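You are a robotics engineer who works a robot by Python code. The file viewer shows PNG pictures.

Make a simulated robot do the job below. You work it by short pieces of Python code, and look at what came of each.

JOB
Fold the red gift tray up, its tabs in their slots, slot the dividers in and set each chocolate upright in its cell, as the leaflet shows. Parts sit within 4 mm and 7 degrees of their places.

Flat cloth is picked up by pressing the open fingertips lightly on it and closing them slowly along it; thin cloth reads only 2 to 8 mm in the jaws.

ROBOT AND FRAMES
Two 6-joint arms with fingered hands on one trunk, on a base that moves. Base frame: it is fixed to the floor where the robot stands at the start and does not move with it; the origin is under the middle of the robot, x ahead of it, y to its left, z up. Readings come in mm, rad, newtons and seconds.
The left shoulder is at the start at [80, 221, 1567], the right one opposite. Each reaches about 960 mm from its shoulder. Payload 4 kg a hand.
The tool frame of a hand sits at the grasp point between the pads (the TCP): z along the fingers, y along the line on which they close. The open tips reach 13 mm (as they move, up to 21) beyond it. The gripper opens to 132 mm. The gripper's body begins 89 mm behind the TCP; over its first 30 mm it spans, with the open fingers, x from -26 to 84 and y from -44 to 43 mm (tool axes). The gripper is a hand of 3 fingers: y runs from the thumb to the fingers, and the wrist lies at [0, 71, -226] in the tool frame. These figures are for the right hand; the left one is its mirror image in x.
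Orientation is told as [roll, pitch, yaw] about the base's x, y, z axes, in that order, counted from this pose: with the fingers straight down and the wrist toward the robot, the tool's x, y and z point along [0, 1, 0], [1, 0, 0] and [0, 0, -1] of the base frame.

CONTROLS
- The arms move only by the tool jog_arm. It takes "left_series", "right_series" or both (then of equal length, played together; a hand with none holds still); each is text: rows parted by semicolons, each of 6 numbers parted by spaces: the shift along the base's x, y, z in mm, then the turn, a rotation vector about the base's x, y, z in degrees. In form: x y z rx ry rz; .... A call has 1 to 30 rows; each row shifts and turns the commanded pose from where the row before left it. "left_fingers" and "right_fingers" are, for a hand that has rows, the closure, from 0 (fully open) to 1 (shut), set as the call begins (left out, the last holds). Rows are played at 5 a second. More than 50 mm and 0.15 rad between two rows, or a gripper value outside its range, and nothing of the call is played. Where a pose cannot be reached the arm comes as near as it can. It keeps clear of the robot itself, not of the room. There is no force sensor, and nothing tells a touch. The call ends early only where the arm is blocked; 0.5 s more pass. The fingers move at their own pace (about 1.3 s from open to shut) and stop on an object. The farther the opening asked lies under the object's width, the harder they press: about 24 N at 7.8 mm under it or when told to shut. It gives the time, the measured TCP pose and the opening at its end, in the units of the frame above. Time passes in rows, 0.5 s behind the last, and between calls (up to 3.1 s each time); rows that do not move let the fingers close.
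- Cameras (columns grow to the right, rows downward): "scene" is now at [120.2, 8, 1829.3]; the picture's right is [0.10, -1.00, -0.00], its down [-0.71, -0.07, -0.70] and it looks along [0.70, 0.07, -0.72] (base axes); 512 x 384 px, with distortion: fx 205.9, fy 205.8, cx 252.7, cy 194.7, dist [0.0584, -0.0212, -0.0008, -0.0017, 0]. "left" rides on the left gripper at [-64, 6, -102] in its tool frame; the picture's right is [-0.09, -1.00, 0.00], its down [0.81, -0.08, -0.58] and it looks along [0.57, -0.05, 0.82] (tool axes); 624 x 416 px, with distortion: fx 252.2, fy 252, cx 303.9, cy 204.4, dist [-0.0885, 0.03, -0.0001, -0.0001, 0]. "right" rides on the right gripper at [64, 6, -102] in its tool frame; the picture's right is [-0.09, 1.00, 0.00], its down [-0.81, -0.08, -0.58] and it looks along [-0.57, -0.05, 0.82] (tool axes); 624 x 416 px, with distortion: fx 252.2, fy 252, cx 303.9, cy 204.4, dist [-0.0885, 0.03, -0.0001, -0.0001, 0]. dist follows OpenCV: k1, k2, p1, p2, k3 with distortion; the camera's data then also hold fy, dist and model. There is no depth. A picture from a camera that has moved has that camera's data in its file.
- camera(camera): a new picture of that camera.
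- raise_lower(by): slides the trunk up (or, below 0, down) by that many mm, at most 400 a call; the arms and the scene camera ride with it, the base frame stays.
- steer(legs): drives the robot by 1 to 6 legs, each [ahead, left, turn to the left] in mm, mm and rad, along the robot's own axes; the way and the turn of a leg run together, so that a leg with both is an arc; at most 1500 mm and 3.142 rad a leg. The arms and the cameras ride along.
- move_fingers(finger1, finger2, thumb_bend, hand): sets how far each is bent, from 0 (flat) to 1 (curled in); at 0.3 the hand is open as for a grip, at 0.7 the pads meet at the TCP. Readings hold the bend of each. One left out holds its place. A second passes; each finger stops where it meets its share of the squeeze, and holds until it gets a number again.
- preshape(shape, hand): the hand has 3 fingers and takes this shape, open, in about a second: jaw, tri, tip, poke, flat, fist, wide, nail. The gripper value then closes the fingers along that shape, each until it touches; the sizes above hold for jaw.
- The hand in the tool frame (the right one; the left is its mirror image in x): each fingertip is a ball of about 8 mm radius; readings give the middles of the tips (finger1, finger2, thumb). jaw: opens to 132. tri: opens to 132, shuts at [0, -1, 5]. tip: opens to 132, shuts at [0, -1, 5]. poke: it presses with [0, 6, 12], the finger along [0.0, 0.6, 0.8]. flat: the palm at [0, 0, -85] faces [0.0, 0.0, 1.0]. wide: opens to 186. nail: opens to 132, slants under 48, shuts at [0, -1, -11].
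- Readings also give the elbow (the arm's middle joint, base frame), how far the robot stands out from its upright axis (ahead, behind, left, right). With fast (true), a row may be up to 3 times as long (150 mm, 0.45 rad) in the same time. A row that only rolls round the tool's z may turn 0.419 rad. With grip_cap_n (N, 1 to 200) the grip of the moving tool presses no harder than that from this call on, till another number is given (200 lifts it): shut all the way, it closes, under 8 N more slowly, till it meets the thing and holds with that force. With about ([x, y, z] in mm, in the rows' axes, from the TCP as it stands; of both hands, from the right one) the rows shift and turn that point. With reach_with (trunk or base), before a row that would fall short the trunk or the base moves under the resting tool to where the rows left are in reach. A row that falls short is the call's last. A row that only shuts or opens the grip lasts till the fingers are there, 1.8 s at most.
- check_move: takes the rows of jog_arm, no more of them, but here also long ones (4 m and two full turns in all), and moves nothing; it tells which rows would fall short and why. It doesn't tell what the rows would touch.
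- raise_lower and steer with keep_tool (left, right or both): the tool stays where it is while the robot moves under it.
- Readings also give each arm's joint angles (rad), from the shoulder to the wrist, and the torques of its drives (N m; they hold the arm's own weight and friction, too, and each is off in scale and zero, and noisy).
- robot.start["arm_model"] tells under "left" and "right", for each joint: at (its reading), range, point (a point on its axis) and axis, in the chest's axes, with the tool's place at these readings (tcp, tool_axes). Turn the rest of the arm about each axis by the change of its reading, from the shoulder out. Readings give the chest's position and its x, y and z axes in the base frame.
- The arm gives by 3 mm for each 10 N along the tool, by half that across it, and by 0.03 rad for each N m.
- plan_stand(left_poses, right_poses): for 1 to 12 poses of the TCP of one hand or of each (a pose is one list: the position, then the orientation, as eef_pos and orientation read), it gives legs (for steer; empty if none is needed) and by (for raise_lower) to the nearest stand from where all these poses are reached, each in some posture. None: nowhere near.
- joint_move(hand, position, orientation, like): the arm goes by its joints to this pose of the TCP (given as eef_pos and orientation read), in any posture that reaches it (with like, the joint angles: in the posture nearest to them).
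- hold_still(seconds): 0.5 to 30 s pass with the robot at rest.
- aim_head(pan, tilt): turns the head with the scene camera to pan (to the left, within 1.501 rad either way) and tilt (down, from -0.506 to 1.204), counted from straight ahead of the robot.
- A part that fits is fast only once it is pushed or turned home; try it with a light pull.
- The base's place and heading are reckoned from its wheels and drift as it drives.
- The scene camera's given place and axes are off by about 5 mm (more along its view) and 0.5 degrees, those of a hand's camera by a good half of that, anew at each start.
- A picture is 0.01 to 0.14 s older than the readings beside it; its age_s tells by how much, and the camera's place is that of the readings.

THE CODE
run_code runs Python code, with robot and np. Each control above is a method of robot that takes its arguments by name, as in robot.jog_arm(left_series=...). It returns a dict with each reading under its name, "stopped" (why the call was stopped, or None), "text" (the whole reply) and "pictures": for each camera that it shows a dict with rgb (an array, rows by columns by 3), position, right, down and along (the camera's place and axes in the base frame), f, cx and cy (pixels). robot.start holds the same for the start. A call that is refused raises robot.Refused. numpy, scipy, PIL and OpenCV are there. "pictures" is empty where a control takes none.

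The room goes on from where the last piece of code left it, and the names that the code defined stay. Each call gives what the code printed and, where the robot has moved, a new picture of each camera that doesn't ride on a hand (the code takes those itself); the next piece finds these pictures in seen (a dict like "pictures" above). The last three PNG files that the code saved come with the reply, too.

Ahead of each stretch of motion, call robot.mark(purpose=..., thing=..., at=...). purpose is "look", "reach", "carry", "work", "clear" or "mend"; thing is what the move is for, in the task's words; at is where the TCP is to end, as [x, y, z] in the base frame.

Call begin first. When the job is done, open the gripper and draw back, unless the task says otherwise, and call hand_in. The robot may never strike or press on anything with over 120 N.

Request:
begin()

```text
The code runs in /workdir/runs/start0.
clock: 0.0
left_eef_pos: [627.5, 267.6, 965.0]
left_orientation: [-0.001, 0.001, -0.001]
left_grip_width: 132.2
left_shape: jaw
left_bend: [0.3, 0.3, 0.3]
left_fingertips: [[-12.0, 74.3, 5.2], [11.7, 73.5, 4.5], [0.4, -75.1, 4.4]]
left_joint angles: [0.077, 0.888, 0.0, 0.288, -0.051, -1.869, -0.073]
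left_joint torques: [0.31, 30.9, -0.68, 5.2, -0.08, -0.38, -0.06]
left_elbow: [391.6, 244.4, 1363.4]
right_eef_pos: [630.5, -256.9, 986.2]
right_orientation: [0.003, 0.001, -0.001]
right_grip_width: 132.0
right_shape: jaw
right_bend: [0.3, 0.3, 0.3]
right_fingertips: [[11.7, 74.2, 4.9], [-12.1, 73.7, 4.4], [0.5, -74.5, 3.9]]
right_joint angles: [0.059, 0.798, 0.0, 0.534, -0.042, -2.026, -0.065]
right_joint torques: [-0.43, 20.85, -0.93, 3.9, -0.36, -0.38, -0.12]
right_elbow: [374.6, -235.2, 1334.4]
trunk travel left (down, up): [-819.0, 21.0]
robot x, y, heading: [-2.9, 0.9, 0.001]
stands out: [758.0, 290.0, 309.0, 299.0]
chest position: [6.4, 0.5, 1566.9]
chest axes: [[1.0, 0.0, -0.0039], [0.0, 1.0, 0.0], [0.0039, 0.0, 1.0]]
head pan, tilt: [0.094, 0.792]
at 0 s; pictures: scene
```

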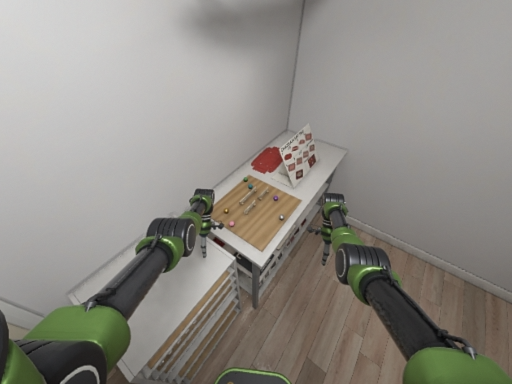

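```python
import numpy as np, cv2
from PIL import Image
print(robot.start.keys())
print(robot.start['arm_model'])
def save(p,name,scale=2,crop=None):
    im=p['rgb']
    if crop: 
        x0,y0,x1,y1=crop; im=im[y0:y1,x0:x1]
    im=cv2.resize(im,None,fx=scale,fy=scale,interpolation=cv2.INTER_CUBIC)
    Image.fromarray(im).save(name)
r=robot.camera(camera='scene'); ps=r['pictures']['scene']
print({k:v for k,v in ps.items() if k!='rgb'})
save(ps,'s.png',6,(190,110,360,290))
pl=robot.camera(camera='left')['pictures']['left']
pr=robot.camera(camera='right')['pictures']['right']
save(pl,'l.png',2); save(pr,'r.png',2)
print({k:v for k,v in pl.items() if k!='rgb'})
```

```text
dict_keys(['stopped', 'text', 'clock', 'left_eef_pos', 'left_orientation', 'left_grip_width', 'left_shape', 'left_bend', 'left_fingertips', 'left_joint angles', 'left_joint torques', 'left_elbow', 'right_eef_pos', 'right_orientation', 'right_grip_width', 'right_shape', 'right_bend', 'right_fingertips', 'right_joint angles', 'right_joint torques', 'right_elbow', 'trunk travel left (down, up)', 'robot x, y, heading', 'stands out', 'chest position', 'chest axes', 'head pan, tilt', 'pictures', 'arm_model'])
{'left': {'at': [0.07627, 0.88802, 0.0, 0.2878, -0.05114, -1.86995, -0.07365], 'range': [[-1.8675, 1.8675], [-1.15192, 2.16421], [0.0, 0.0], [0.03491, 2.56563], [-2.86234, 2.86234], [-2.00713, 2.00713], [-3.00197, 3.00197]], 'point': [[73.5, 220.8, 104.1], [73.9, 220.8, 0.4], [161.2, 227.4, -70.2], [388.7, 244.8, -205.5], [475.1, 251.4, -282.3], [689.5, 267.8, -370.9], [644.9, 267.8, -424.8]], 'axis': [[-0.0039, 0.0, 1.0], [0.0763, -0.9971, 0.0003], [0.0, 0.0, 0.0], [0.0763, -0.9971, 0.0003], [-0.9218, -0.0704, 0.3812], [0.0567, -0.9973, -0.047], [0.6381, 0.0, 0.77]], 'slides': [False, False, False, False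, False, False, False], 'tcp': [620.2, 267.7, -597.0], 'tool_axes': [[0.0, 1.0, 0.0], [1.0, 0.0, 0.0061], [0.0061, 0.0, -1.0]]}, 'right': {'at': [0.05969, 0.79779, 0.0, 0.53425, -0.04241, -2.02668, -0.06458], 'range': [[-1.8675, 1.8675], [-1.15192, 2.16421], [0.0, 0.0], [0.03491, 2.56563], [-2.86234, 2.86234], [-2.00713, 2.00713], [-3.00197, 3.00197]], 'point': [[73.5, -220.9, 104.0], [73.9, -220.9, 0.4], [154.6, -225.7, -77.8], [369.2, -238.4, -233.1], [466.7, -244.2, -295.5], [692.4, -257.7, -349.6], [647.8, -257.7, -403.5]], 'axis': [[0.0039, 0.0, -1.0], [-0.0596, -0.9982, -0.0003], [0.0, 0.0, 0.0], [-0.0596, -0.9982, -0.0003], [0.9708, -0.0579, -0.2326], [-0.0497, -0.9979, 0.041], [-0.6379, 0.0001, -0.7701]], 'slides': [False, False, False, False, False, False, False], 'tcp': [623.2, -257.7, -575.6], 'tool_axes': [[0.0, 1.0, 0.0001], [1.0, 0.0, 0.0063], [0.0063, 0.0001, -1.0]]}}
{'position': array([ 120.2,    8. , 1829.3]), 'right': array([ 9.500e-02, -9.955e-01, -3.000e-04]), 'down': array([-0.7121, -0.0677, -0.6988]), 'along': array([ 0.6956,  0.0666, -0.7153]), 'f': 205.9, 'cx': 252.7, 'cy': 194.7, 'fy': 205.8, 'dist': array([ 0.0584, -0.0212, -0.0008, -0.0017,  0.    ]), 'model': 'radial', 'age_s': 0.027}
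{'position': array([ 634.8,  202.6, 1067.4]), 'right': array([-0.9957, -0.0925,  0.0016]), 'down': array([-0.0748,  0.8146,  0.5751]), 'along': array([-0.0545,  0.5726, -0.818 ]), 'f': 252.2, 'cx': 303.9, 'cy': 204.4, 'fy': 252.0, 'dist': array([-0.0885,  0.03  , -0.0001, -0.0001,  0.    ]), 'model': 'radial', 'age_s': 0.014}
at 0 s; pictures: s.png, l.png, r.png
```

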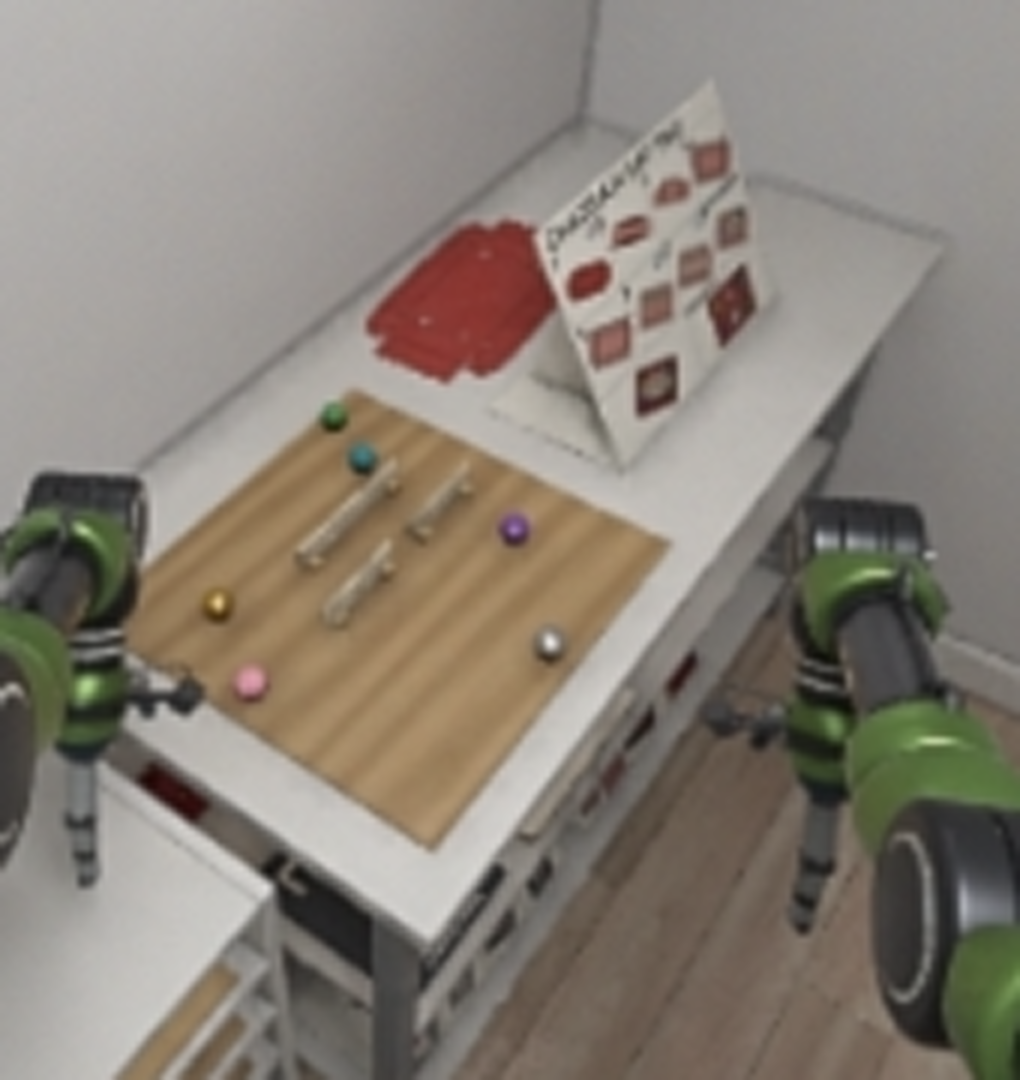

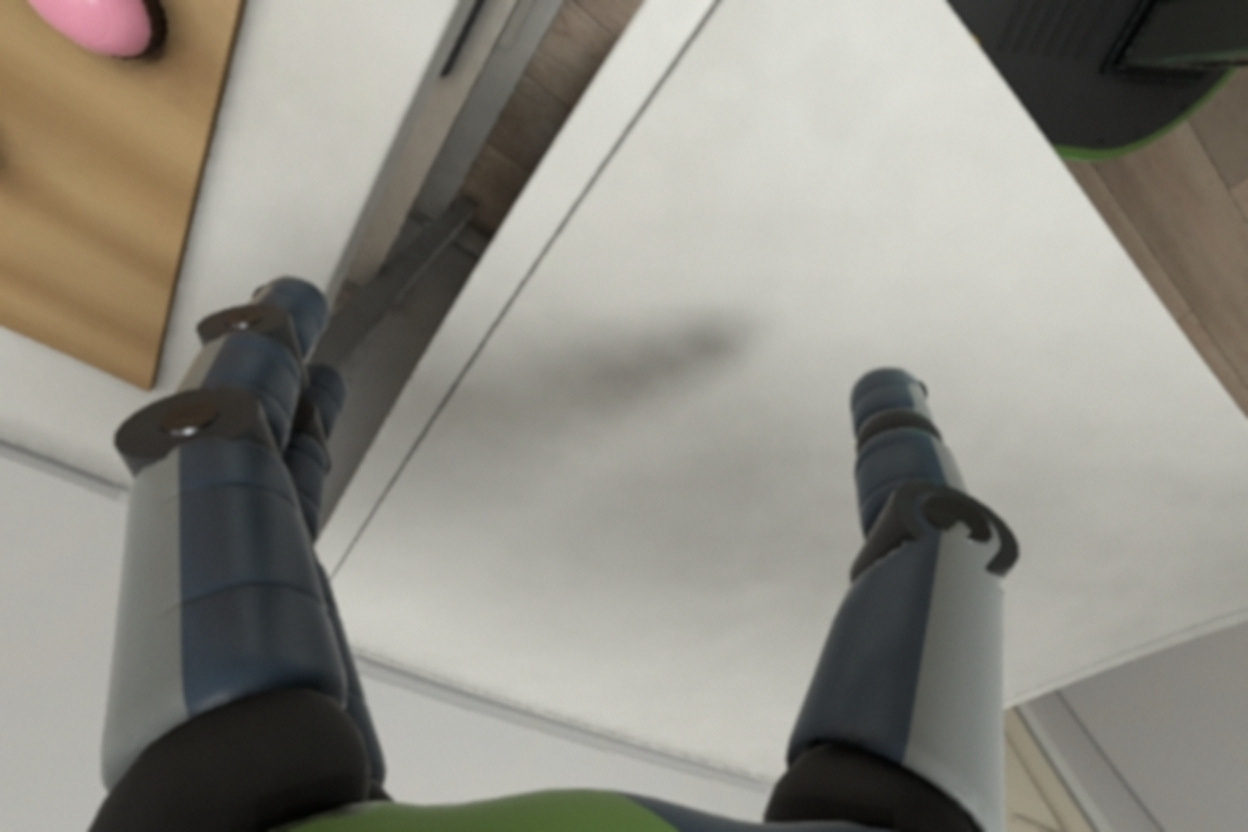

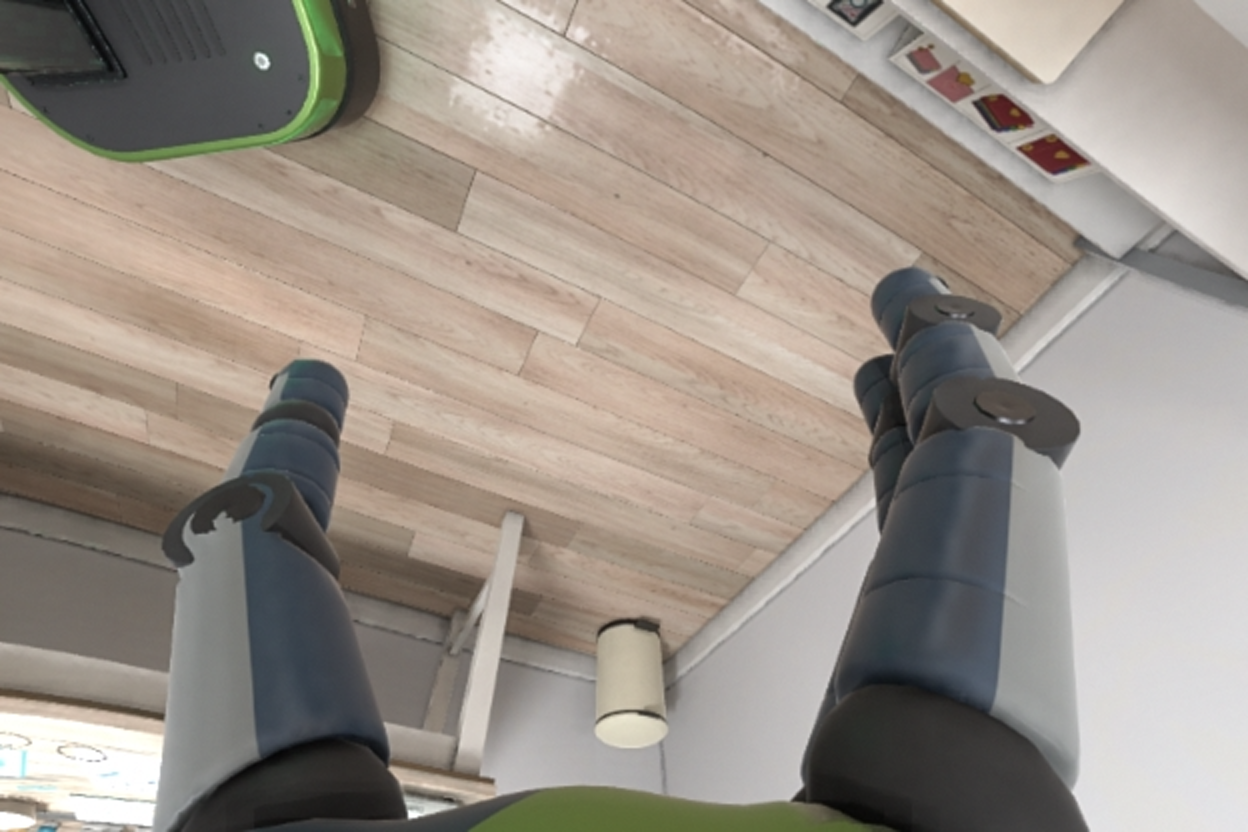

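```python
def K(p): return np.array([[p['f'],0,p['cx']],[0,p.get('fy',p['f']),p['cy']],[0,0,1.]])
def Rcam(p):
    R=np.array([p['right'],p['down'],p['along']]).T
    u,s,vt=np.linalg.svd(R); return u@vt
def ray(p,u,v):
    pt=cv2.undistortPointsIter(np.array([[[u,v]]],float),K(p),np.array(p['dist'],float),None,None,(cv2.TERM_CRITERIA_COUNT|cv2.TERM_CRITERIA_EPS,100,1e-9))[0,0]
    d=Rcam(p)@np.array([pt[0],pt[1],1.]); return np.array(p['position'],float),d/np.linalg.norm(d)
def onz(p,u,v,z):
    o,d=ray(p,u,v); return o+d*(z-o[2])/d[2]
def proj(p,X):
    X=np.atleast_2d(np.array(X,float)); Xc=(X-p['position'])@Rcam(p)
    uv,_=cv2.projectPoints(Xc,np.zeros(3),np.zeros(3),K(p),np.array(p['dist'],float)); return uv[:,0]
def tri(obs):
    A=np.zeros((3,3));b=np.zeros(3);rs=[]
    for p,u,v in obs:
        o,d=ray(p,u,v); M=np.eye(3)-np.outer(d,d); A+=M;b+=M@o; rs.append((o,M))
    X=np.linalg.solve(A,b); return X,[round(float(np.linalg.norm(M@(X-o))),1) for o,M in rs]
np.set_printoptions(precision=1,suppress=True,linewidth=150)
def c6(x,y,x0=190,y0=110,s=6): return (x0+(x+.5)/s-.5,y0+(y+.5)/s-.5)
print(tri([(ps,*c6(250,682)),(pl,47,2)]))
for z in (750,800,850,900):
    print(z,[onz(ps,*c6(*q),z) for q in [(425,940),(945,238),(585,120),(355,390),(670,540),(430,850)]])
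    print(onz(pl,75,194,z))
print(ps['position'])
save(ps,'s.png',3)
```

```text
(array([826.8, 200.5, 843.6]), [5.2, 5.2])
750 [array([631.2,  14.7, 750. ]), array([1833.4, -700.9,  750. ]), array([2155.5, -160.5,  750. ]), array([1393.5,  161.9,  750. ]), array([1154. , -241.6,  750. ]), array([720.9,  16. , 750. ])]
[975.3 437.8 750. ]
800 [array([607.5,  14.4, 800. ]), array([1754.1, -668.1,  800. ]), array([2061.2, -152.7,  800. ]), array([1334.5,  154.8,  800. ]), array([1106.1, -230. ,  800. ]), array([693. ,  15.7, 800. ])]
[921.6 400.8 800. ]
850 [array([583.8,  14. , 850. ]), array([1674.7, -635.2,  850. ]), array([1966.9, -144.9,  850. ]), array([1275.5,  147.7,  850. ]), array([1058.2, -218.5,  850. ]), array([665.2,  15.3, 850. ])]
[868.  363.7 850. ]
900 [array([560.2,  13.7, 900. ]), array([1595.3, -602.4,  900. ]), array([1872.6, -137.1,  900. ]), array([1216.5,  140.5,  900. ]), array([1010.3, -206.9,  900. ]), array([637.4,  14.9, 900. ])]
[814.4 326.7 900. ]
[ 120.2    8.  1829.3]
at 0 s; pictures: s.png
```

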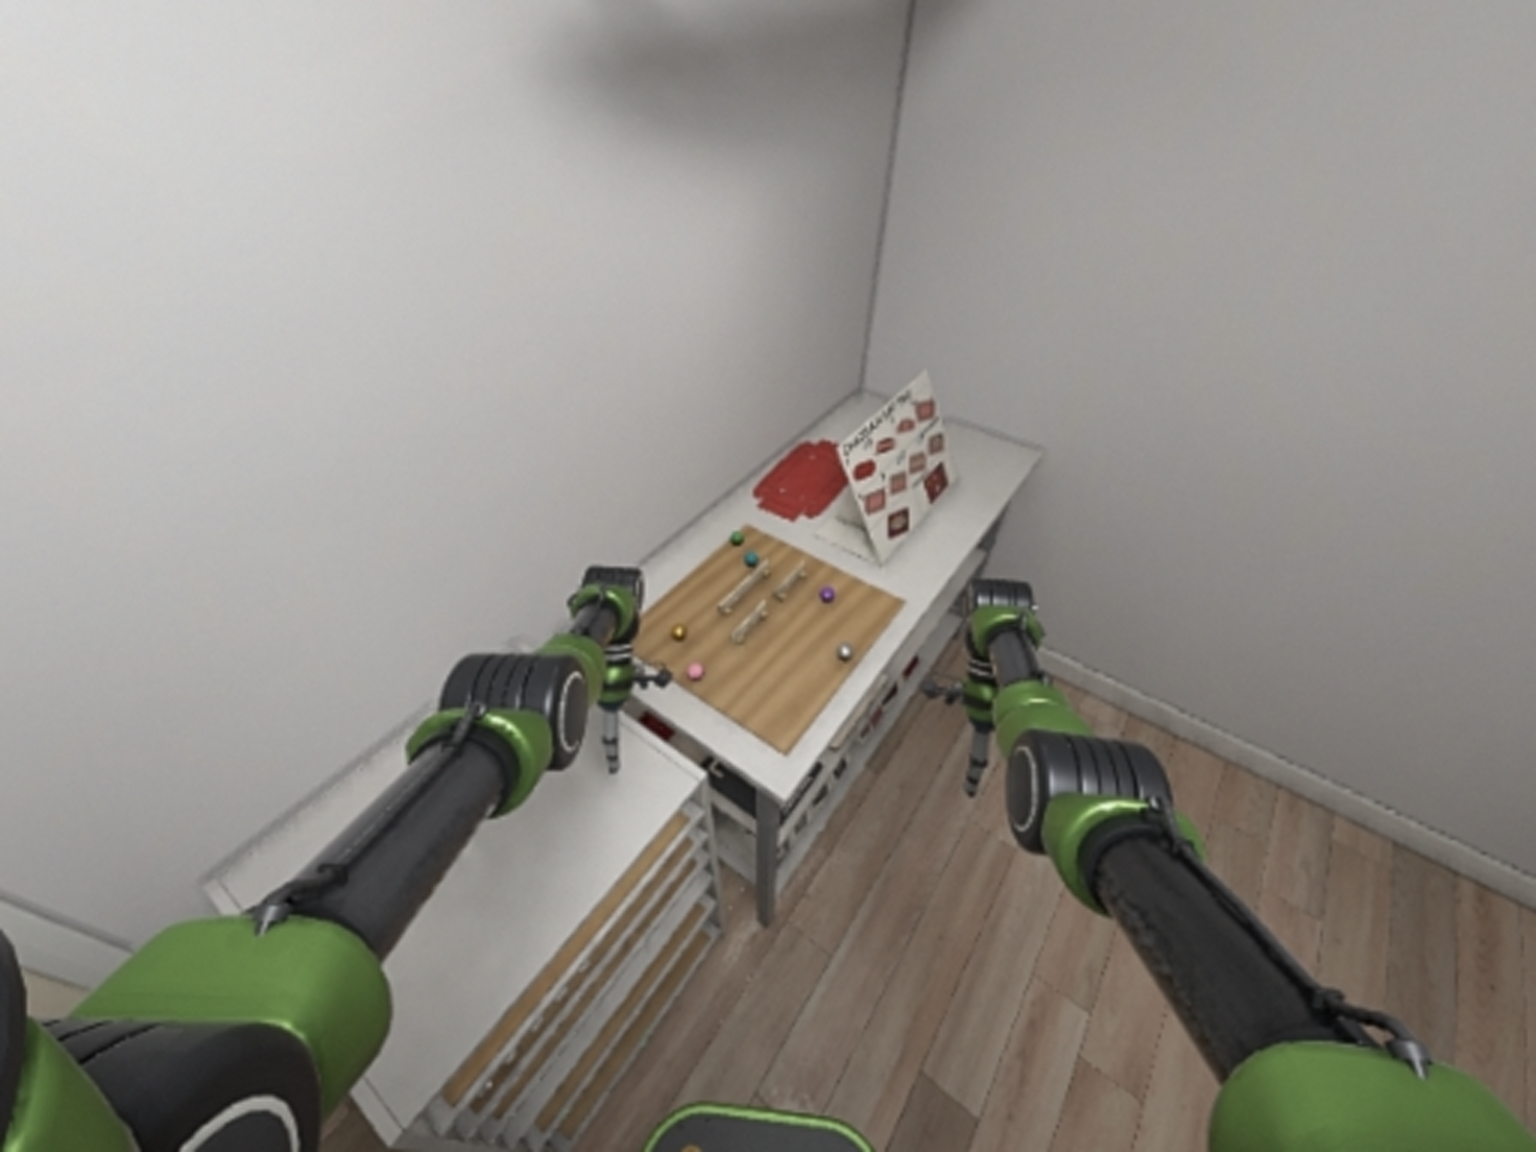

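```python
ZT=830
O=onz(ps,*c6(425,940),ZT); E=onz(ps,*c6(945,238),ZT)
U=(E-O)/np.linalg.norm(E-O); V=np.array([-U[1],U[0],0])
print(O,E,np.round(U,3)*100,np.degrees(np.arctan2(V[1],V[0])))
def uv(X): return np.array([(X-O)@U,(X-O)@V,X[2]])
for n,q in dict(tl=(368,328),t2=(445,382),t3=(470,222),t4=(535,225),lf1=(622,472),lf2=(777,303),lf3=(490,408),b1=(355,390),b2=(670,540),b3=(430,850),corner=(585,120),E=(945,238)).items():
    print(n,uv(onz(ps,*c6(*q),ZT)))
for z in (1000,1050,1100): print(z,uv(onz(ps,*c6(535,232),z)),uv(onz(ps,*c6(712,80),z)))
print(uv(np.array([0,0,0.])))
# floor: wall foot, cabinet foot
for q in [(765,925),(718,935),(1040,650),(1535,905)]: print(uv(onz(ps,q[0]/3,q[1]/3,0)))
for z in (750,800,850):
  for q in [(703,775),(395,1145),(200,885)]: print(z,uv(onz(ps,q[0]/3,q[1]/3,z)))
```

```text
[593.3  14.2 830. ] [1706.4 -648.3  830. ] [ 85.9 -51.1   0. ] 59.2398339293626
tl [647.8 540.2 830. ]
t2 [616.  396.1 830. ]
t3 [938. 570. 830.]
t4 [986.9 489.2 830. ]
lf1 [602.2 138.2 830. ]
lf2 [1014.5  128.1  830. ]
lf3 [607.4 323.5 830. ]
b1 [536.7 478.1 830. ]
b2 [537.3  43.7 830. ]
b3 [ 70.7  43.6 830. ]
corner [1295.7  582.4  830. ]
E [1295.4    0.   830. ]
1000 [ 737.5  356.1 1000. ] [1207.3  352.7 1000. ]
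1050 [ 668.7  319.7 1050. ] [1110.2  316.5 1050. ]
1100 [ 599.9  283.3 1100. ] [1013.1  280.3 1100. ]
[-502.6 -315.6    0. ]
[24.3 42.8  0. ]
[-67.6 129.1   0. ]
[1380.3 -239.4    0. ]
[ 1297.9 -1592.2    -0. ]
750 [-16.1 164.1 750. ]
750 [-626.9  158.1  750. ]
750 [-631.3  699.2  750. ]
800 [-34. 145. 800.]
800 [-616.6  139.4  800. ]
800 [-620.8  655.3  800. ]
850 [-51.9 126.  850. ]
850 [-606.2  120.6  850. ]
850 [-610.2  611.5  850. ]
at 0 s; pictures: none, as the robot has not moved
```

```python
from scipy.spatial.transform import Rotation as Rot
from scipy.optimize import least_squares
AM=robot.start['arm_model']
S=dict(robot.start)
R0=np.array([[0,1,0],[1,0,0],[0,0,-1.]]).T
def ori2R(o): return Rot.from_euler('xyz',o).as_matrix()@R0
def R2ori(R): return Rot.from_matrix(R@R0.T).as_euler('xyz')
def fk(h,q,pts=False):
    m=AM[h]; R=np.eye(3); t=np.zeros(3); P=[]
    for i in range(7):
        p=np.array(m['point'][i]); P.append(R@p+t)
        if i==2: continue
        a=np.array(m['axis'][i]); a/=np.linalg.norm(a)
        Ri=Rot.from_rotvec(a*(q[i]-m['at'][i])).as_matrix()
        t=R@(p-Ri@p)+t; R=R@Ri
    T=np.array(m['tool_axes']).T; u,s,vt=np.linalg.svd(T); T=u@vt
    if pts: return R@np.array(m['tcp'])+t,R@T,P
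    return R@np.array(m['tcp'])+t,R@T
def chest(S): return np.array(S['chest position']),np.array(S['chest axes']).T
IDX=[0,1,3,4,5,6]
def ik(h,p,R,q0,ch=None,bounds=True):
    c,C=ch if ch is not None else chest(S)
    pc=C.T@(np.array(p)-c); Rc=C.T@R
    rg=np.array(AM[h]['range'])[IDX]
    def f(x):
        q=np.zeros(7); q[IDX]=x; a,B=fk(h,q)
        return np.r_[a-pc,300*Rot.from_matrix(B@Rc.T).as_rotvec()]
    x0=np.clip(np.array(q0,float)[IDX],rg[:,0]+1e-3,rg[:,1]-1e-3)
    r=least_squares(f,x0,bounds=(rg[:,0],rg[:,1]) if bounds else (-np.inf,np.inf),max_nfev=60)
    q=np.zeros(7); q[IDX]=r.x; return q,np.linalg.norm(r.fun)
np.set_printoptions(precision=2,suppress=True,linewidth=170)
for h in('left','right'):
    c,C=chest(S); a,B=fk(h,S[h+'_joint angles']); print(C@a+c,S[h+'_eef_pos'],R2ori(C@B))
def Rzx(z,x):
    z=np.array(z,float);z/=np.linalg.norm(z);x=np.array(x,float);x-=z*(x@z);x/=np.linalg.norm(x);return np.array([x,np.cross(z,x),z]).T
for p in ([480,-257,1200],[450,-257,1100],[520,-257,1230]):
  for R in (R0,Rzx([1,0,0],[0,0,1]),Rzx([1,0,-.3],[0,0,1]),Rzx([0,0,-1],[-1,0,0]),Rzx([0,0,-1],[1,0,0])):
    print(p,ik('right',p,R,S['right_joint angles']))
```

```text
[624.52 268.64 967.45] [627.5, 267.6, 965.0] [ 0. -0.  0.]
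[ 627.57 -256.7   988.87] [630.5, -256.9, 986.2] [ 0. -0.  0.]
[480, -257, 1200] (array([ 0.09,  1.16,  0.  ,  0.03, -0.06, -2.01, -0.11]), np.float64(210.2008454399902))
[480, -257, 1200] (array([ 0.55, -0.48,  0.  ,  2.11,  1.55, -1.25,  0.07]), np.float64(3.652493519909374e-13))
[480, -257, 1200] (array([ 0.53, -0.45,  0.  ,  2.28,  1.26, -1.33,  0.53]), np.float64(3.433322372021681e-13))
[480, -257, 1200] (array([-0.09,  1.23,  0.  ,  0.03, -0.72, -1.83, -1.48]), np.float64(230.98674848389766))
[480, -257, 1200] (array([ 0.26,  1.23,  0.  ,  0.03,  0.7 , -1.92,  1.34]), np.float64(221.31940435498694))
[450, -257, 1100] (array([ 0.09,  1.03,  0.  ,  0.03, -0.06, -2.01, -0.09]), np.float64(174.42114221145587))
[450, -257, 1100] (array([ 0.64, -0.49,  0.  ,  1.82,  1.63, -1.35, -0.25]), np.float64(6.152304589937589e-13))
[450, -257, 1100] (array([ 0.61, -0.52,  0.  ,  2.03,  1.36, -1.32,  0.19]), np.float64(4.1326361520608554e-13))
[450, -257, 1100] (array([-0.09,  0.04,  0.  ,  2.03, -0.78, -2.01, -1.85]), np.float64(2.616776893358182e-10))
[450, -257, 1100] (array([ 0.26,  0.03,  0.  ,  2.  ,  0.77, -2.01,  1.69]), np.float64(29.110264726920654))
[520, -257, 1230] (array([ 0.08,  1.23,  0.  ,  0.03, -0.06, -2.01, -0.1 ]), np.float64(195.84716897522202))
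[520, -257, 1230] (array([ 0.46, -0.38,  0.  ,  2.13,  1.49, -1.17,  0.2 ]), np.float64(2.5554562129696857e-13))
[520, -257, 1230] (array([ 0.45, -0.32,  0.  ,  2.28,  1.2 , -1.3 ,  0.68]), np.float64(3.2536134890026404e-13))
[520, -257, 1230] (array([-0.06,  0.3 ,  0.  ,  2.01, -0.86, -2.01, -2.07]), np.float64(55.516036582213104))
[520, -257, 1230] (array([ 0.24,  1.31,  0.  ,  0.03,  0.7 , -1.92,  1.4 ]), np.float64(198.57617972602702))
at 0 s; pictures: none, as the robot has not moved
```

```python
for z in (150,250,350):
    print(z,[onz(ps,x/3,y/3,z) for x,y in [(760,1108),(690,1108),(645,1150),(872,1150)]])
    print('  ',[onz(pr,x/2,y/2,z) for x,y in [(335,20),(345,80),(300,135),(130,160),(20,100)]], onz(pr,378/2,60/2,60))
print(tri([(ps,690/3,1150/3),(pr,262/2,61/2)]))
def rows_to(p0,Ra,p1,Rb,n=None,step=45,ang=0.14):
    p0=np.array(p0,float);p1=np.array(p1,float)
    rv=Rot.from_matrix(Rb@Ra.T).as_rotvec()
    if n is None: n=int(max(1,np.ceil(np.linalg.norm(p1-p0)/step),np.ceil(np.linalg.norm(rv)/ang)))
    return [np.r_[(p1-p0)/n,np.degrees(rv)/n] for i in range(n)]
def txt(rows): return '; '.join(' '.join('%.3f'%v for v in r) for r in rows)
RR=Rzx([1,0,-.15],[0,0,1]); RL=Rzx([1,0,-.15],[0,0,-1])
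rr=rows_to(S['right_eef_pos'],ori2R(S['right_orientation']),[520,-240,1180],RR)
rl=rows_to(S['left_eef_pos'],ori2R(S['left_orientation']),[520,240,1180],RL,n=len(rr))
print(len(rr)); print(robot.check_move(left_series=txt(rl),right_series=txt(rr))['text'])
```

```text
150 [array([260.8 ,  16.58, 150.  ]), array([247.74, 159.09, 150.  ]), array([178.63, 236.28, 150.  ]), array([ 220.21, -209.2 ,  150.  ])]
   [array([224.45, -85.98, 150.  ]), array([ 210.76, -164.49,  150.  ]), array([ 102.98, -233.07,  150.  ]), array([-221.58, -235.1 ,  150.  ]), array([-340.38, -137.2 ,  150.  ])] [ 238.84 -139.66   60.  ]
250 [array([252.42,  16.06, 250.  ]), array([240.15, 150.09, 250.  ]), array([175.15, 222.68, 250.  ]), array([ 214.25, -196.27,  250.  ])]
   [array([268.37, -97.36, 250.  ]), array([ 256.14, -167.51,  250.  ]), array([ 159.84, -228.78,  250.  ]), array([-130.14, -230.59,  250.  ]), array([-236.28, -143.12,  250.  ])] [ 238.84 -139.66   60.  ]
350 [array([244.05,  15.55, 350.  ]), array([232.55, 141.09, 350.  ]), array([171.68, 209.09, 350.  ]), array([ 208.3 , -183.34,  350.  ])]
   [array([ 312.29, -108.74,  350.  ]), array([ 301.52, -170.52,  350.  ]), array([ 216.71, -224.49,  350.  ]), array([ -38.7 , -226.09,  350.  ]), array([-132.18, -149.05,  350.  ])] [ 238.84 -139.66   60.  ]
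(array([181.1 ,  -1.54, 326.21]), [134.4, 134.4])
15
left hand would fall short: row 1, 2, 3, 4, 5, 6, 7, 8, 9, 10, 11, 12, 13, 14, 15 (row 1: joint 5 at its end (1 is at the shoulder); short by 9.0 mm and 0.07 rad; another posture of the arm reaches the last pose; with reach_with the robot looks for a place from which the rows are in reach)
right hand would fall short: row 1, 2, 3, 4, 5, 6, 7, 8, 9, 10, 11, 12, 13, 14, 15 (row 1: joint 5 at its end (1 is at the shoulder); short by 15.0 mm and 0.122 rad; another posture of the arm reaches the last pose; with reach_with the robot looks for a place from which the rows are in reach)
left fingertips at the last pose, as now bent (base frame): [[522.0, 315.0, 1193.0], [519.0, 315.0, 1169.0], [520.0, 166.0, 1181.0]]
right fingertips at the last pose, as now bent (base frame): [[524.0, -315.0, 1193.0], [520.0, -315.0, 1169.0], [521.0, -166.0, 1181.0]]
at 0 s; pictures: scene
```

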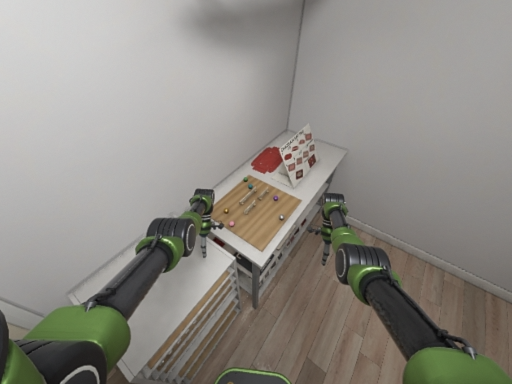

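```python
def upd(r):
    global S
    S={k:v for k,v in r.items() if k!='pictures'}
    if r.get('stopped'): print('STOPPED',r['stopped'])
    return r
def pose(h): return np.array(S[h+'_eef_pos'],float),ori2R(S[h+'_orientation'])
def fkw(h,q,ch=None):
    c,C=ch if ch is not None else chest(S); a,B=fk(h,q); return C@a+c,C@B
def jpath(h,p1,R1,q1=None,N=200,start=None):
    q0=np.array(S[h+'_joint angles']); p0,Ra=pose(h) if start is None else start
    q1,e=ik(h,p1,R1,q0 if q1 is None else q1); assert e<1,(q1,e)
    a,B=fkw(h,q0); dp=p0-a; dr=Rot.from_matrix(Ra@B.T).as_rotvec()
    out=[]
    for t in np.linspace(0,1,N+1):
        a,B=fkw(h,q0+(q1-q0)*t); out.append((a+dp*(1-t),Rot.from_rotvec(dr*(1-t)).as_matrix()@B))
    return out
def plen(path,step=45,ang=0.135):
    return np.r_[0,np.cumsum([max(np.linalg.norm(b[0]-a[0])/step,Rot.from_matrix(b[1]@a[1].T).magnitude()/ang,1e-9) for a,b in zip(path[:-1],path[1:])])]
def interp(a,b,t):
    return a[0]+(b[0]-a[0])*t, Rot.from_rotvec(Rot.from_matrix(b[1]@a[1].T).as_rotvec()*t).as_matrix()@a[1]
def resample(path,n=None,step=45,ang=0.135):
    L=plen(path,step,ang)
    if n is None: n=max(1,int(np.ceil(L[-1])))
    out=[]
    for s in np.linspace(0,L[-1],n+1):
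        i=min(np.searchsorted(L,s,side='right')-1,len(path)-2)
        out.append(interp(path[i],path[i+1],(s-L[i])/(L[i+1]-L[i])))
    return out
def torows(P): return [np.r_[b[0]-a[0],np.degrees(Rot.from_matrix(b[1]@a[1].T).as_rotvec())] for a,b in zip(P[:-1],P[1:])]
PR=jpath('right',[520,-240,1180],RR); PL=jpath('left',[520,240,1180],RL)
n=int(np.ceil(max(plen(PR)[-1],plen(PL)[-1])));print(n)
PRs=resample(PR,n);PLs=resample(PL,n)
print(np.array([np.r_[a[0],b[0]] for a,b in zip(PLs,PRs)]))
print(robot.check_move(left_series=txt(torows(PLs)),right_series=txt(torows(PRs)))['text'])
```

```text
16
[[ 627.5   267.6   965.    630.5  -256.9   986.2 ]
 [ 634.22  260.15  945.95  633.71 -249.54  967.65]
 [ 639.89  253.23  931.54  636.24 -242.42  953.92]
 [ 644.3   247.    921.85  637.94 -235.8   944.97]
 [ 647.25  241.56  916.89  638.62 -229.89  940.73]
 [ 648.55  236.99  916.64  638.13 -224.85  941.06]
 [ 647.99  233.35  921.04  636.29 -220.82  945.8 ]
 [ 645.41  230.65  930.    632.93 -217.9   954.75]
 [ 640.65  228.9   943.39  627.92 -216.14  967.67]
 [ 633.57  228.05  961.05  621.12 -215.56  984.31]
 [ 624.09  228.06  982.78  612.44 -216.16 1004.4 ]
 [ 612.15  228.84 1008.38  601.82 -217.88 1027.63]
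 [ 597.73  230.3  1037.61  589.22 -220.66 1053.69]
 [ 580.87  232.32 1070.23  574.67 -224.39 1082.28]
 [ 561.65  234.76 1105.96  558.2  -228.96 1113.07]
 [ 541.02  237.4  1143.08  539.93 -234.21 1145.74]
 [ 520.01  240.   1179.99  520.01 -240.   1179.99]]
every row is in reach
left fingertips at the last pose, as now bent (base frame): [[523.0, 314.0, 1193.0], [519.0, 314.0, 1170.0], [520.0, 165.0, 1182.0]]
right fingertips at the last pose, as now bent (base frame): [[524.0, -315.0, 1193.0], [521.0, -315.0, 1169.0], [522.0, -166.0, 1181.0]]
at 0 s; pictures: scene
```

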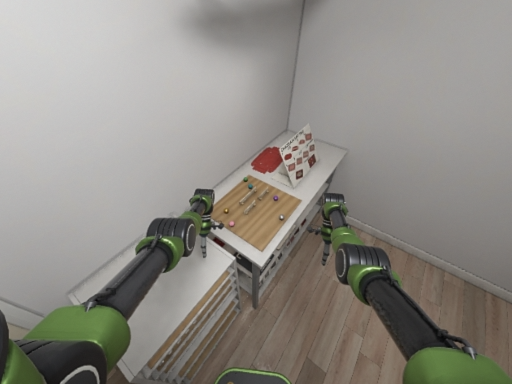

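```python
RR=Rzx([1,0,-.05],[0,0,1]); RL=Rzx([1,0,-.05],[0,0,-1])
PR=jpath('right',[500,-246,1070],RR); PL=jpath('left',[500,246,1070],RL)
def mono(P):
    z0,z1=P[0][0][2],P[-1][0][2];N=len(P)-1
    return [(np.r_[p[:2],z0+(z1-z0)*(i/N)**1.5],R) for i,(p,R) in enumerate(P)]
PR=mono(PR);PL=mono(PL)
n=int(np.ceil(max(plen(PR)[-1],plen(PL)[-1])));print(n)
PRs=resample(PR,n);PLs=resample(PL,n)
c=robot.check_move(left_series=txt(torows(PLs)),right_series=txt(torows(PRs)));print(c['text'])
if 'every row is in reach' in c['text']:
    robot.mark(purpose='look',thing='leaflet',at=[500,-246,1070])
    r=upd(robot.jog_arm(left_series=txt(torows(PLs)),right_series=txt(torows(PRs))));print(r['text'])
```

```text
16
left hand would fall short: row 2, 3 (row 2: joint 5 at its end (1 is at the shoulder); short by 6.0 mm and 0.052 rad; another posture of the arm reaches the last pose; with reach_with the robot looks for a place from which the rows are in reach)
right hand would fall short: row 1, 2, 3, 4, 5, 6, 7, 8, 9, 10, 11, 12, 13, 14, 15, 16 (row 1: joint 5 at its end (1 is at the shoulder); short by 13.0 mm and 0.122 rad; another posture of the arm reaches the last pose; with reach_with the robot looks for a place from which the rows are in reach)
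left fingertips at the last pose, as now bent (base frame): [[502.0, 320.0, 1084.0], [500.0, 320.0, 1060.0], [500.0, 171.0, 1072.0]]
right fingertips at the last pose, as now bent (base frame): [[503.0, -321.0, 1083.0], [502.0, -321.0, 1059.0], [502.0, -172.0, 1071.0]]
at 0 s; pictures: scene
```

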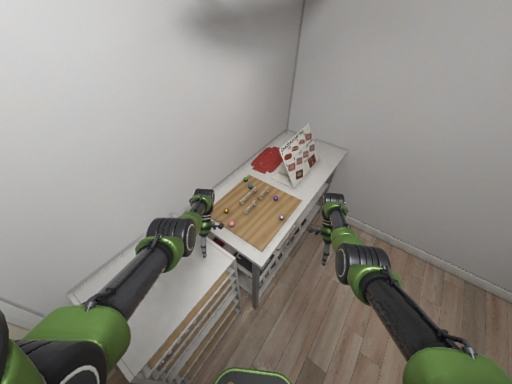

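```python
def jpath(h,p1,R1,q1=None,N=200,ex=None):
    q0=np.array(S[h+'_joint angles']); p0,Ra=pose(h)
    q1,e=ik(h,p1,R1,q0 if q1 is None else q1); assert e<1,(q1,e)
    a,B=fkw(h,q0); dp=p0-a; dr=Rot.from_matrix(Ra@B.T).as_rotvec()
    out=[]; ex=np.ones(7) if ex is None else np.array(ex)
    for t in np.linspace(0,1,N+1):
        a,B=fkw(h,q0+(q1-q0)*t**ex); out.append((a+dp*(1-t),Rot.from_rotvec(dr*(1-t)).as_matrix()@B))
    return out
ex=[1,1.35,1,1,1,1,1]
PR=jpath('right',[500,-246,1070],RR,ex=ex); PL=jpath('left',[500,246,1070],RL,ex=ex)
n=int(np.ceil(max(plen(PR)[-1],plen(PL)[-1])));print(n)
PRs=resample(PR,n);PLs=resample(PL,n)
print(np.array([np.r_[a[0],b[0]] for a,b in zip(PLs,PRs)]))
c=robot.check_move(left_series=txt(torows(PLs)),right_series=txt(torows(PRs)));print(c['text'])
```

```text
16
[[ 627.5   267.6   965.    630.5  -256.9   986.2 ]
 [ 651.28  259.2   968.26  650.04 -248.01  988.07]
 [ 668.83  250.69  967.96  663.62 -238.87  986.57]
 [ 682.09  242.66  966.89  673.23 -230.07  984.58]
 [ 691.37  235.39  966.05  679.25 -221.99  983.13]
 [ 696.65  229.14  966.03  681.79 -214.96  982.79]
 [ 697.86  224.09  967.21  680.87 -209.29  983.92]
 [ 694.89  220.38  969.87  676.48 -205.22  986.7 ]
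 [ 687.71  218.11  974.19  668.65 -202.95  991.18]
 [ 676.34  217.33  980.28  657.46 -202.59  997.31]
 [ 660.9   218.01  988.19  643.01 -204.17 1004.97]
 [ 641.59  220.09  997.9   625.49 -207.64 1013.95]
 [ 618.71  223.45 1009.35  605.09 -212.87 1024.01]
 [ 592.64  227.92 1022.44  582.06 -219.62 1034.9 ]
 [ 563.84  233.32 1037.02  556.68 -227.62 1046.36]
 [ 532.78  239.42 1052.93  529.23 -236.53 1058.12]
 [ 500.01  246.   1069.99  500.01 -246.   1069.99]]
every row is in reach
left fingertips at the last pose, as now bent (base frame): [[502.0, 320.0, 1084.0], [501.0, 320.0, 1060.0], [500.0, 171.0, 1072.0]]
right fingertips at the last pose, as now bent (base frame): [[503.0, -321.0, 1084.0], [502.0, -321.0, 1060.0], [502.0, -172.0, 1072.0]]
at 0 s; pictures: scene
```

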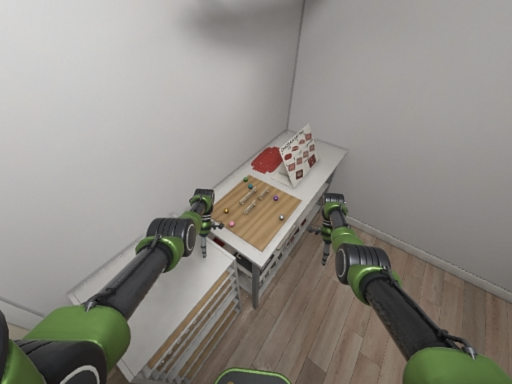

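```python
robot.mark(purpose='look',thing='leaflet',at=[500,-246,1070])
r=upd(robot.jog_arm(left_series=txt(torows(PLs)),right_series=txt(torows(PRs))))
print(S['left_eef_pos'],S['right_eef_pos'],S['robot x, y, heading'],S['stands out'])
def leg_to(xy,th):
    x,y,h=S['robot x, y, heading']; d=np.array(xy[:2])-[x,y]; dt=th-h
    a=-(h+dt/2); d=np.array([[np.cos(a),-np.sin(a)],[np.sin(a),np.cos(a)]])@d/np.sinc(dt/2/np.pi)
    return [float(d[0]),float(d[1]),float(dt)]
TH=np.arctan2(V[1],V[0])
goal=O+560*U-440*V
leg=leg_to(goal,TH);print(goal,leg)
if not r['stopped']:
    robot.mark(purpose='look',thing='leaflet',at=[float(v) for v in np.r_[(goal+500*V+246*U)[:2],1070]])
    r=upd(robot.steer(legs=[leg]));print(r['text'])
    ps1=robot.camera(camera='scene')['pictures']['scene']
    pl1=robot.camera(camera='left')['pictures']['left']
    pr1=robot.camera(camera='right')['pictures']['right']
    save(ps1,'s.png',3);save(pl1,'l.png',2); save(pr1,'r.png',2)
```

```text
[496.7, 243.3, 1074.5] [499.0, -246.1, 1072.7] [-2.9, 0.9, 0.001] [515.0, 290.0, 375.0, 377.0]
[ 849.49 -650.34  830.  ] [437.8443289542248, -1032.951780433741, 1.0329301504020274]
clock: 9.7
left_eef_pos: [882.7, -76.0, 1072.6]
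left_orientation: [-1.517, 0.002, 2.653]
left_grip_width: 132.2
left_shape: jaw
left_bend: [0.3, 0.3, 0.3]
left_fingertips: [[-12.0, 74.3, 5.2], [11.7, 73.5, 4.5], [0.4, -75.1, 4.4]]
left_joint angles: [0.457, -0.394, 0.0, 1.716, 1.639, -1.162, -0.223]
left_joint torques: [0.57, 2.59, -0.48, 6.47, 0.86, -0.3, -0.25]
left_elbow: [707.7, -565.4, 1203.9]
right_eef_pos: [1316.4, -304.1, 1073.1]
right_orientation: [1.523, -0.004, -0.488]
right_grip_width: 132.0
right_shape: jaw
right_bend: [0.3, 0.3, 0.3]
right_fingertips: [[11.7, 74.2, 4.9], [-12.1, 73.7, 4.4], [0.5, -74.5, 3.9]]
right_joint angles: [0.459, -0.387, 0.0, 1.707, 1.639, -1.161, -0.227]
right_joint torques: [-1.1, -0.23, -0.88, 4.76, 0.68, -0.08, -0.27]
right_elbow: [1014.0, -724.9, 1203.2]
trunk travel left (down, up): [-819.0, 21.0]
robot x, y, heading: [866.5, -631.9, 1.085]
stands out: [515.0, 290.0, 376.0, 376.0]
chest position: [865.9, -628.0, 1566.7]
chest axes: [[0.4674, 0.8841, -0.0003], [-0.8841, 0.4674, -0.001], [-0.0007, 0.0007, 1.0]]
head pan, tilt: [0.096, 0.792]
cut short: leg 1
at 10 s; pictures: scene, s.png, l.png, r.png
```

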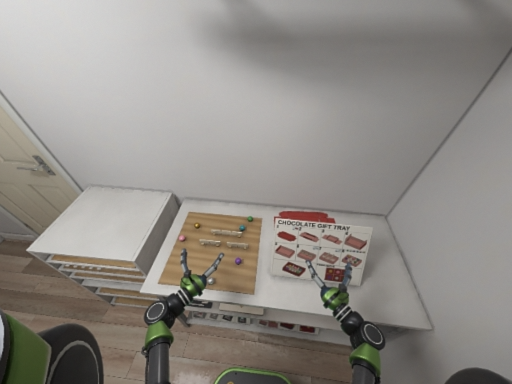

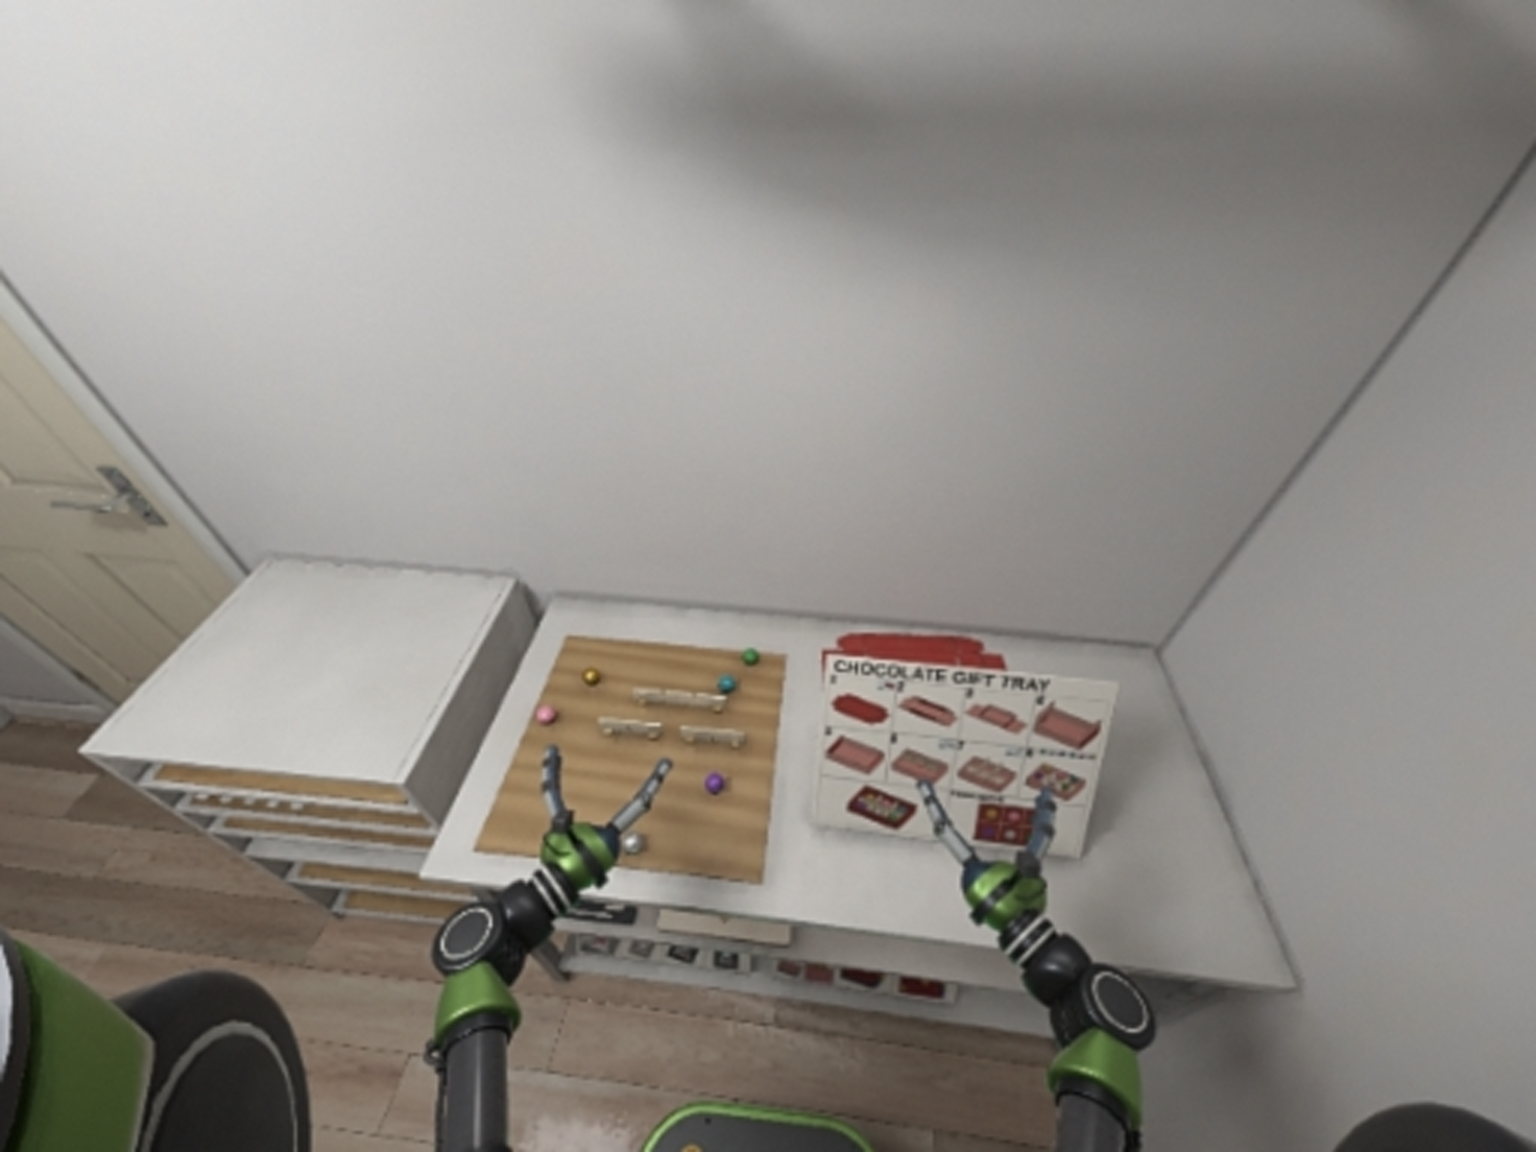

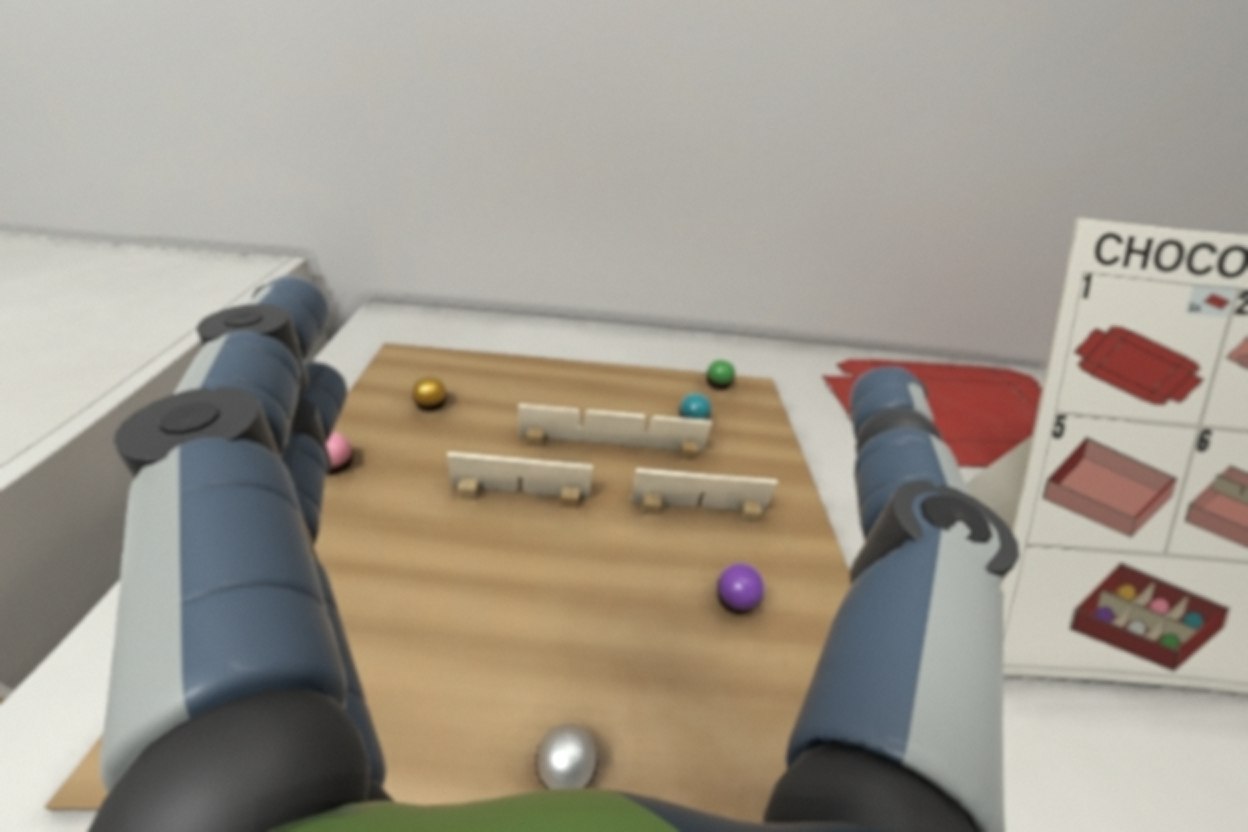

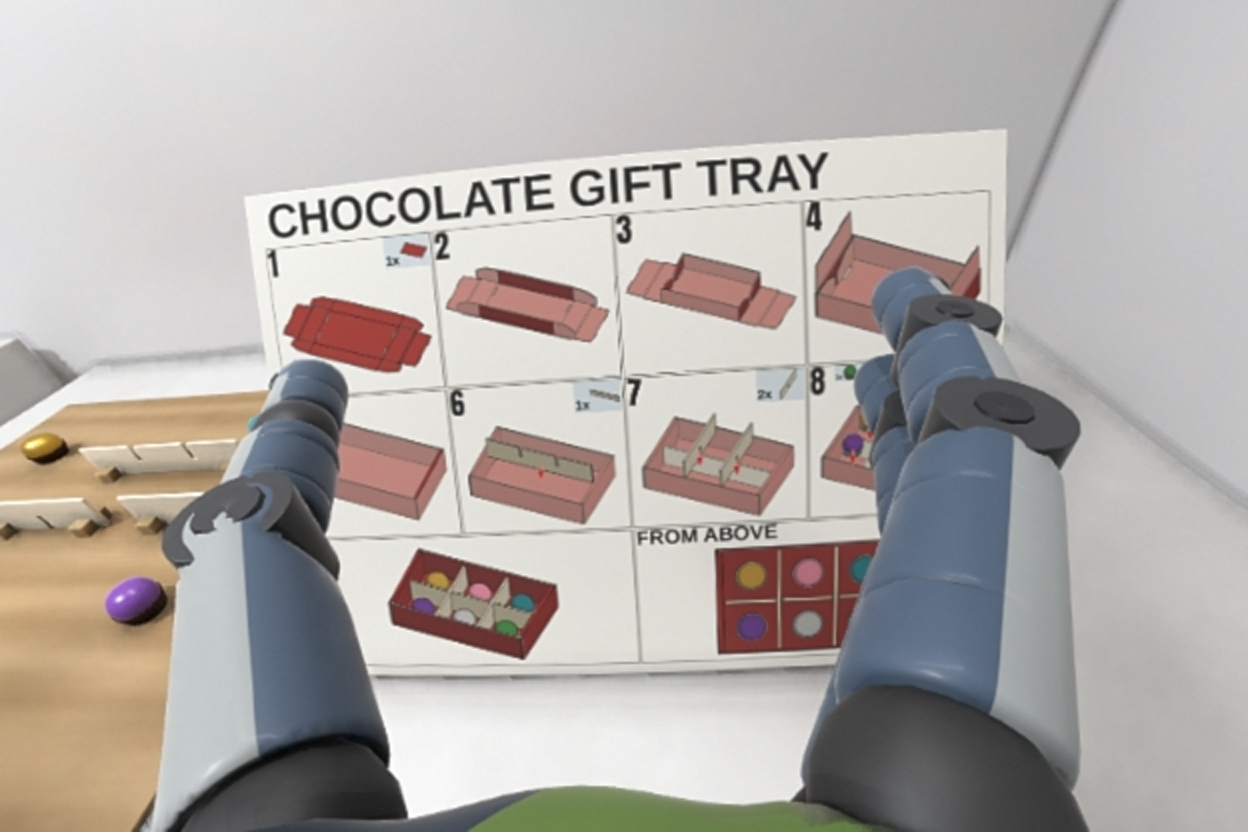

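```python
def cam(c,n=4):
    P=[robot.camera(camera=c)['pictures'][c] for i in range(n)]
    p=dict(P[-1]); p['rgb']=np.mean([q['rgb'].astype(float) for q in P],0).round().astype(np.uint8); return p
pr1=cam('right',6);pl1=cam('left',6);ps1=cam('scene',6)
save(pr1,'a.png',8,(130,105,315,200)); save(pr1,'b.png',7,(305,85,505,200)); save(pr1,'c.png',5,(160,175,450,340))
```

```text
at 10 s; pictures: a.png, b.png, c.png
```

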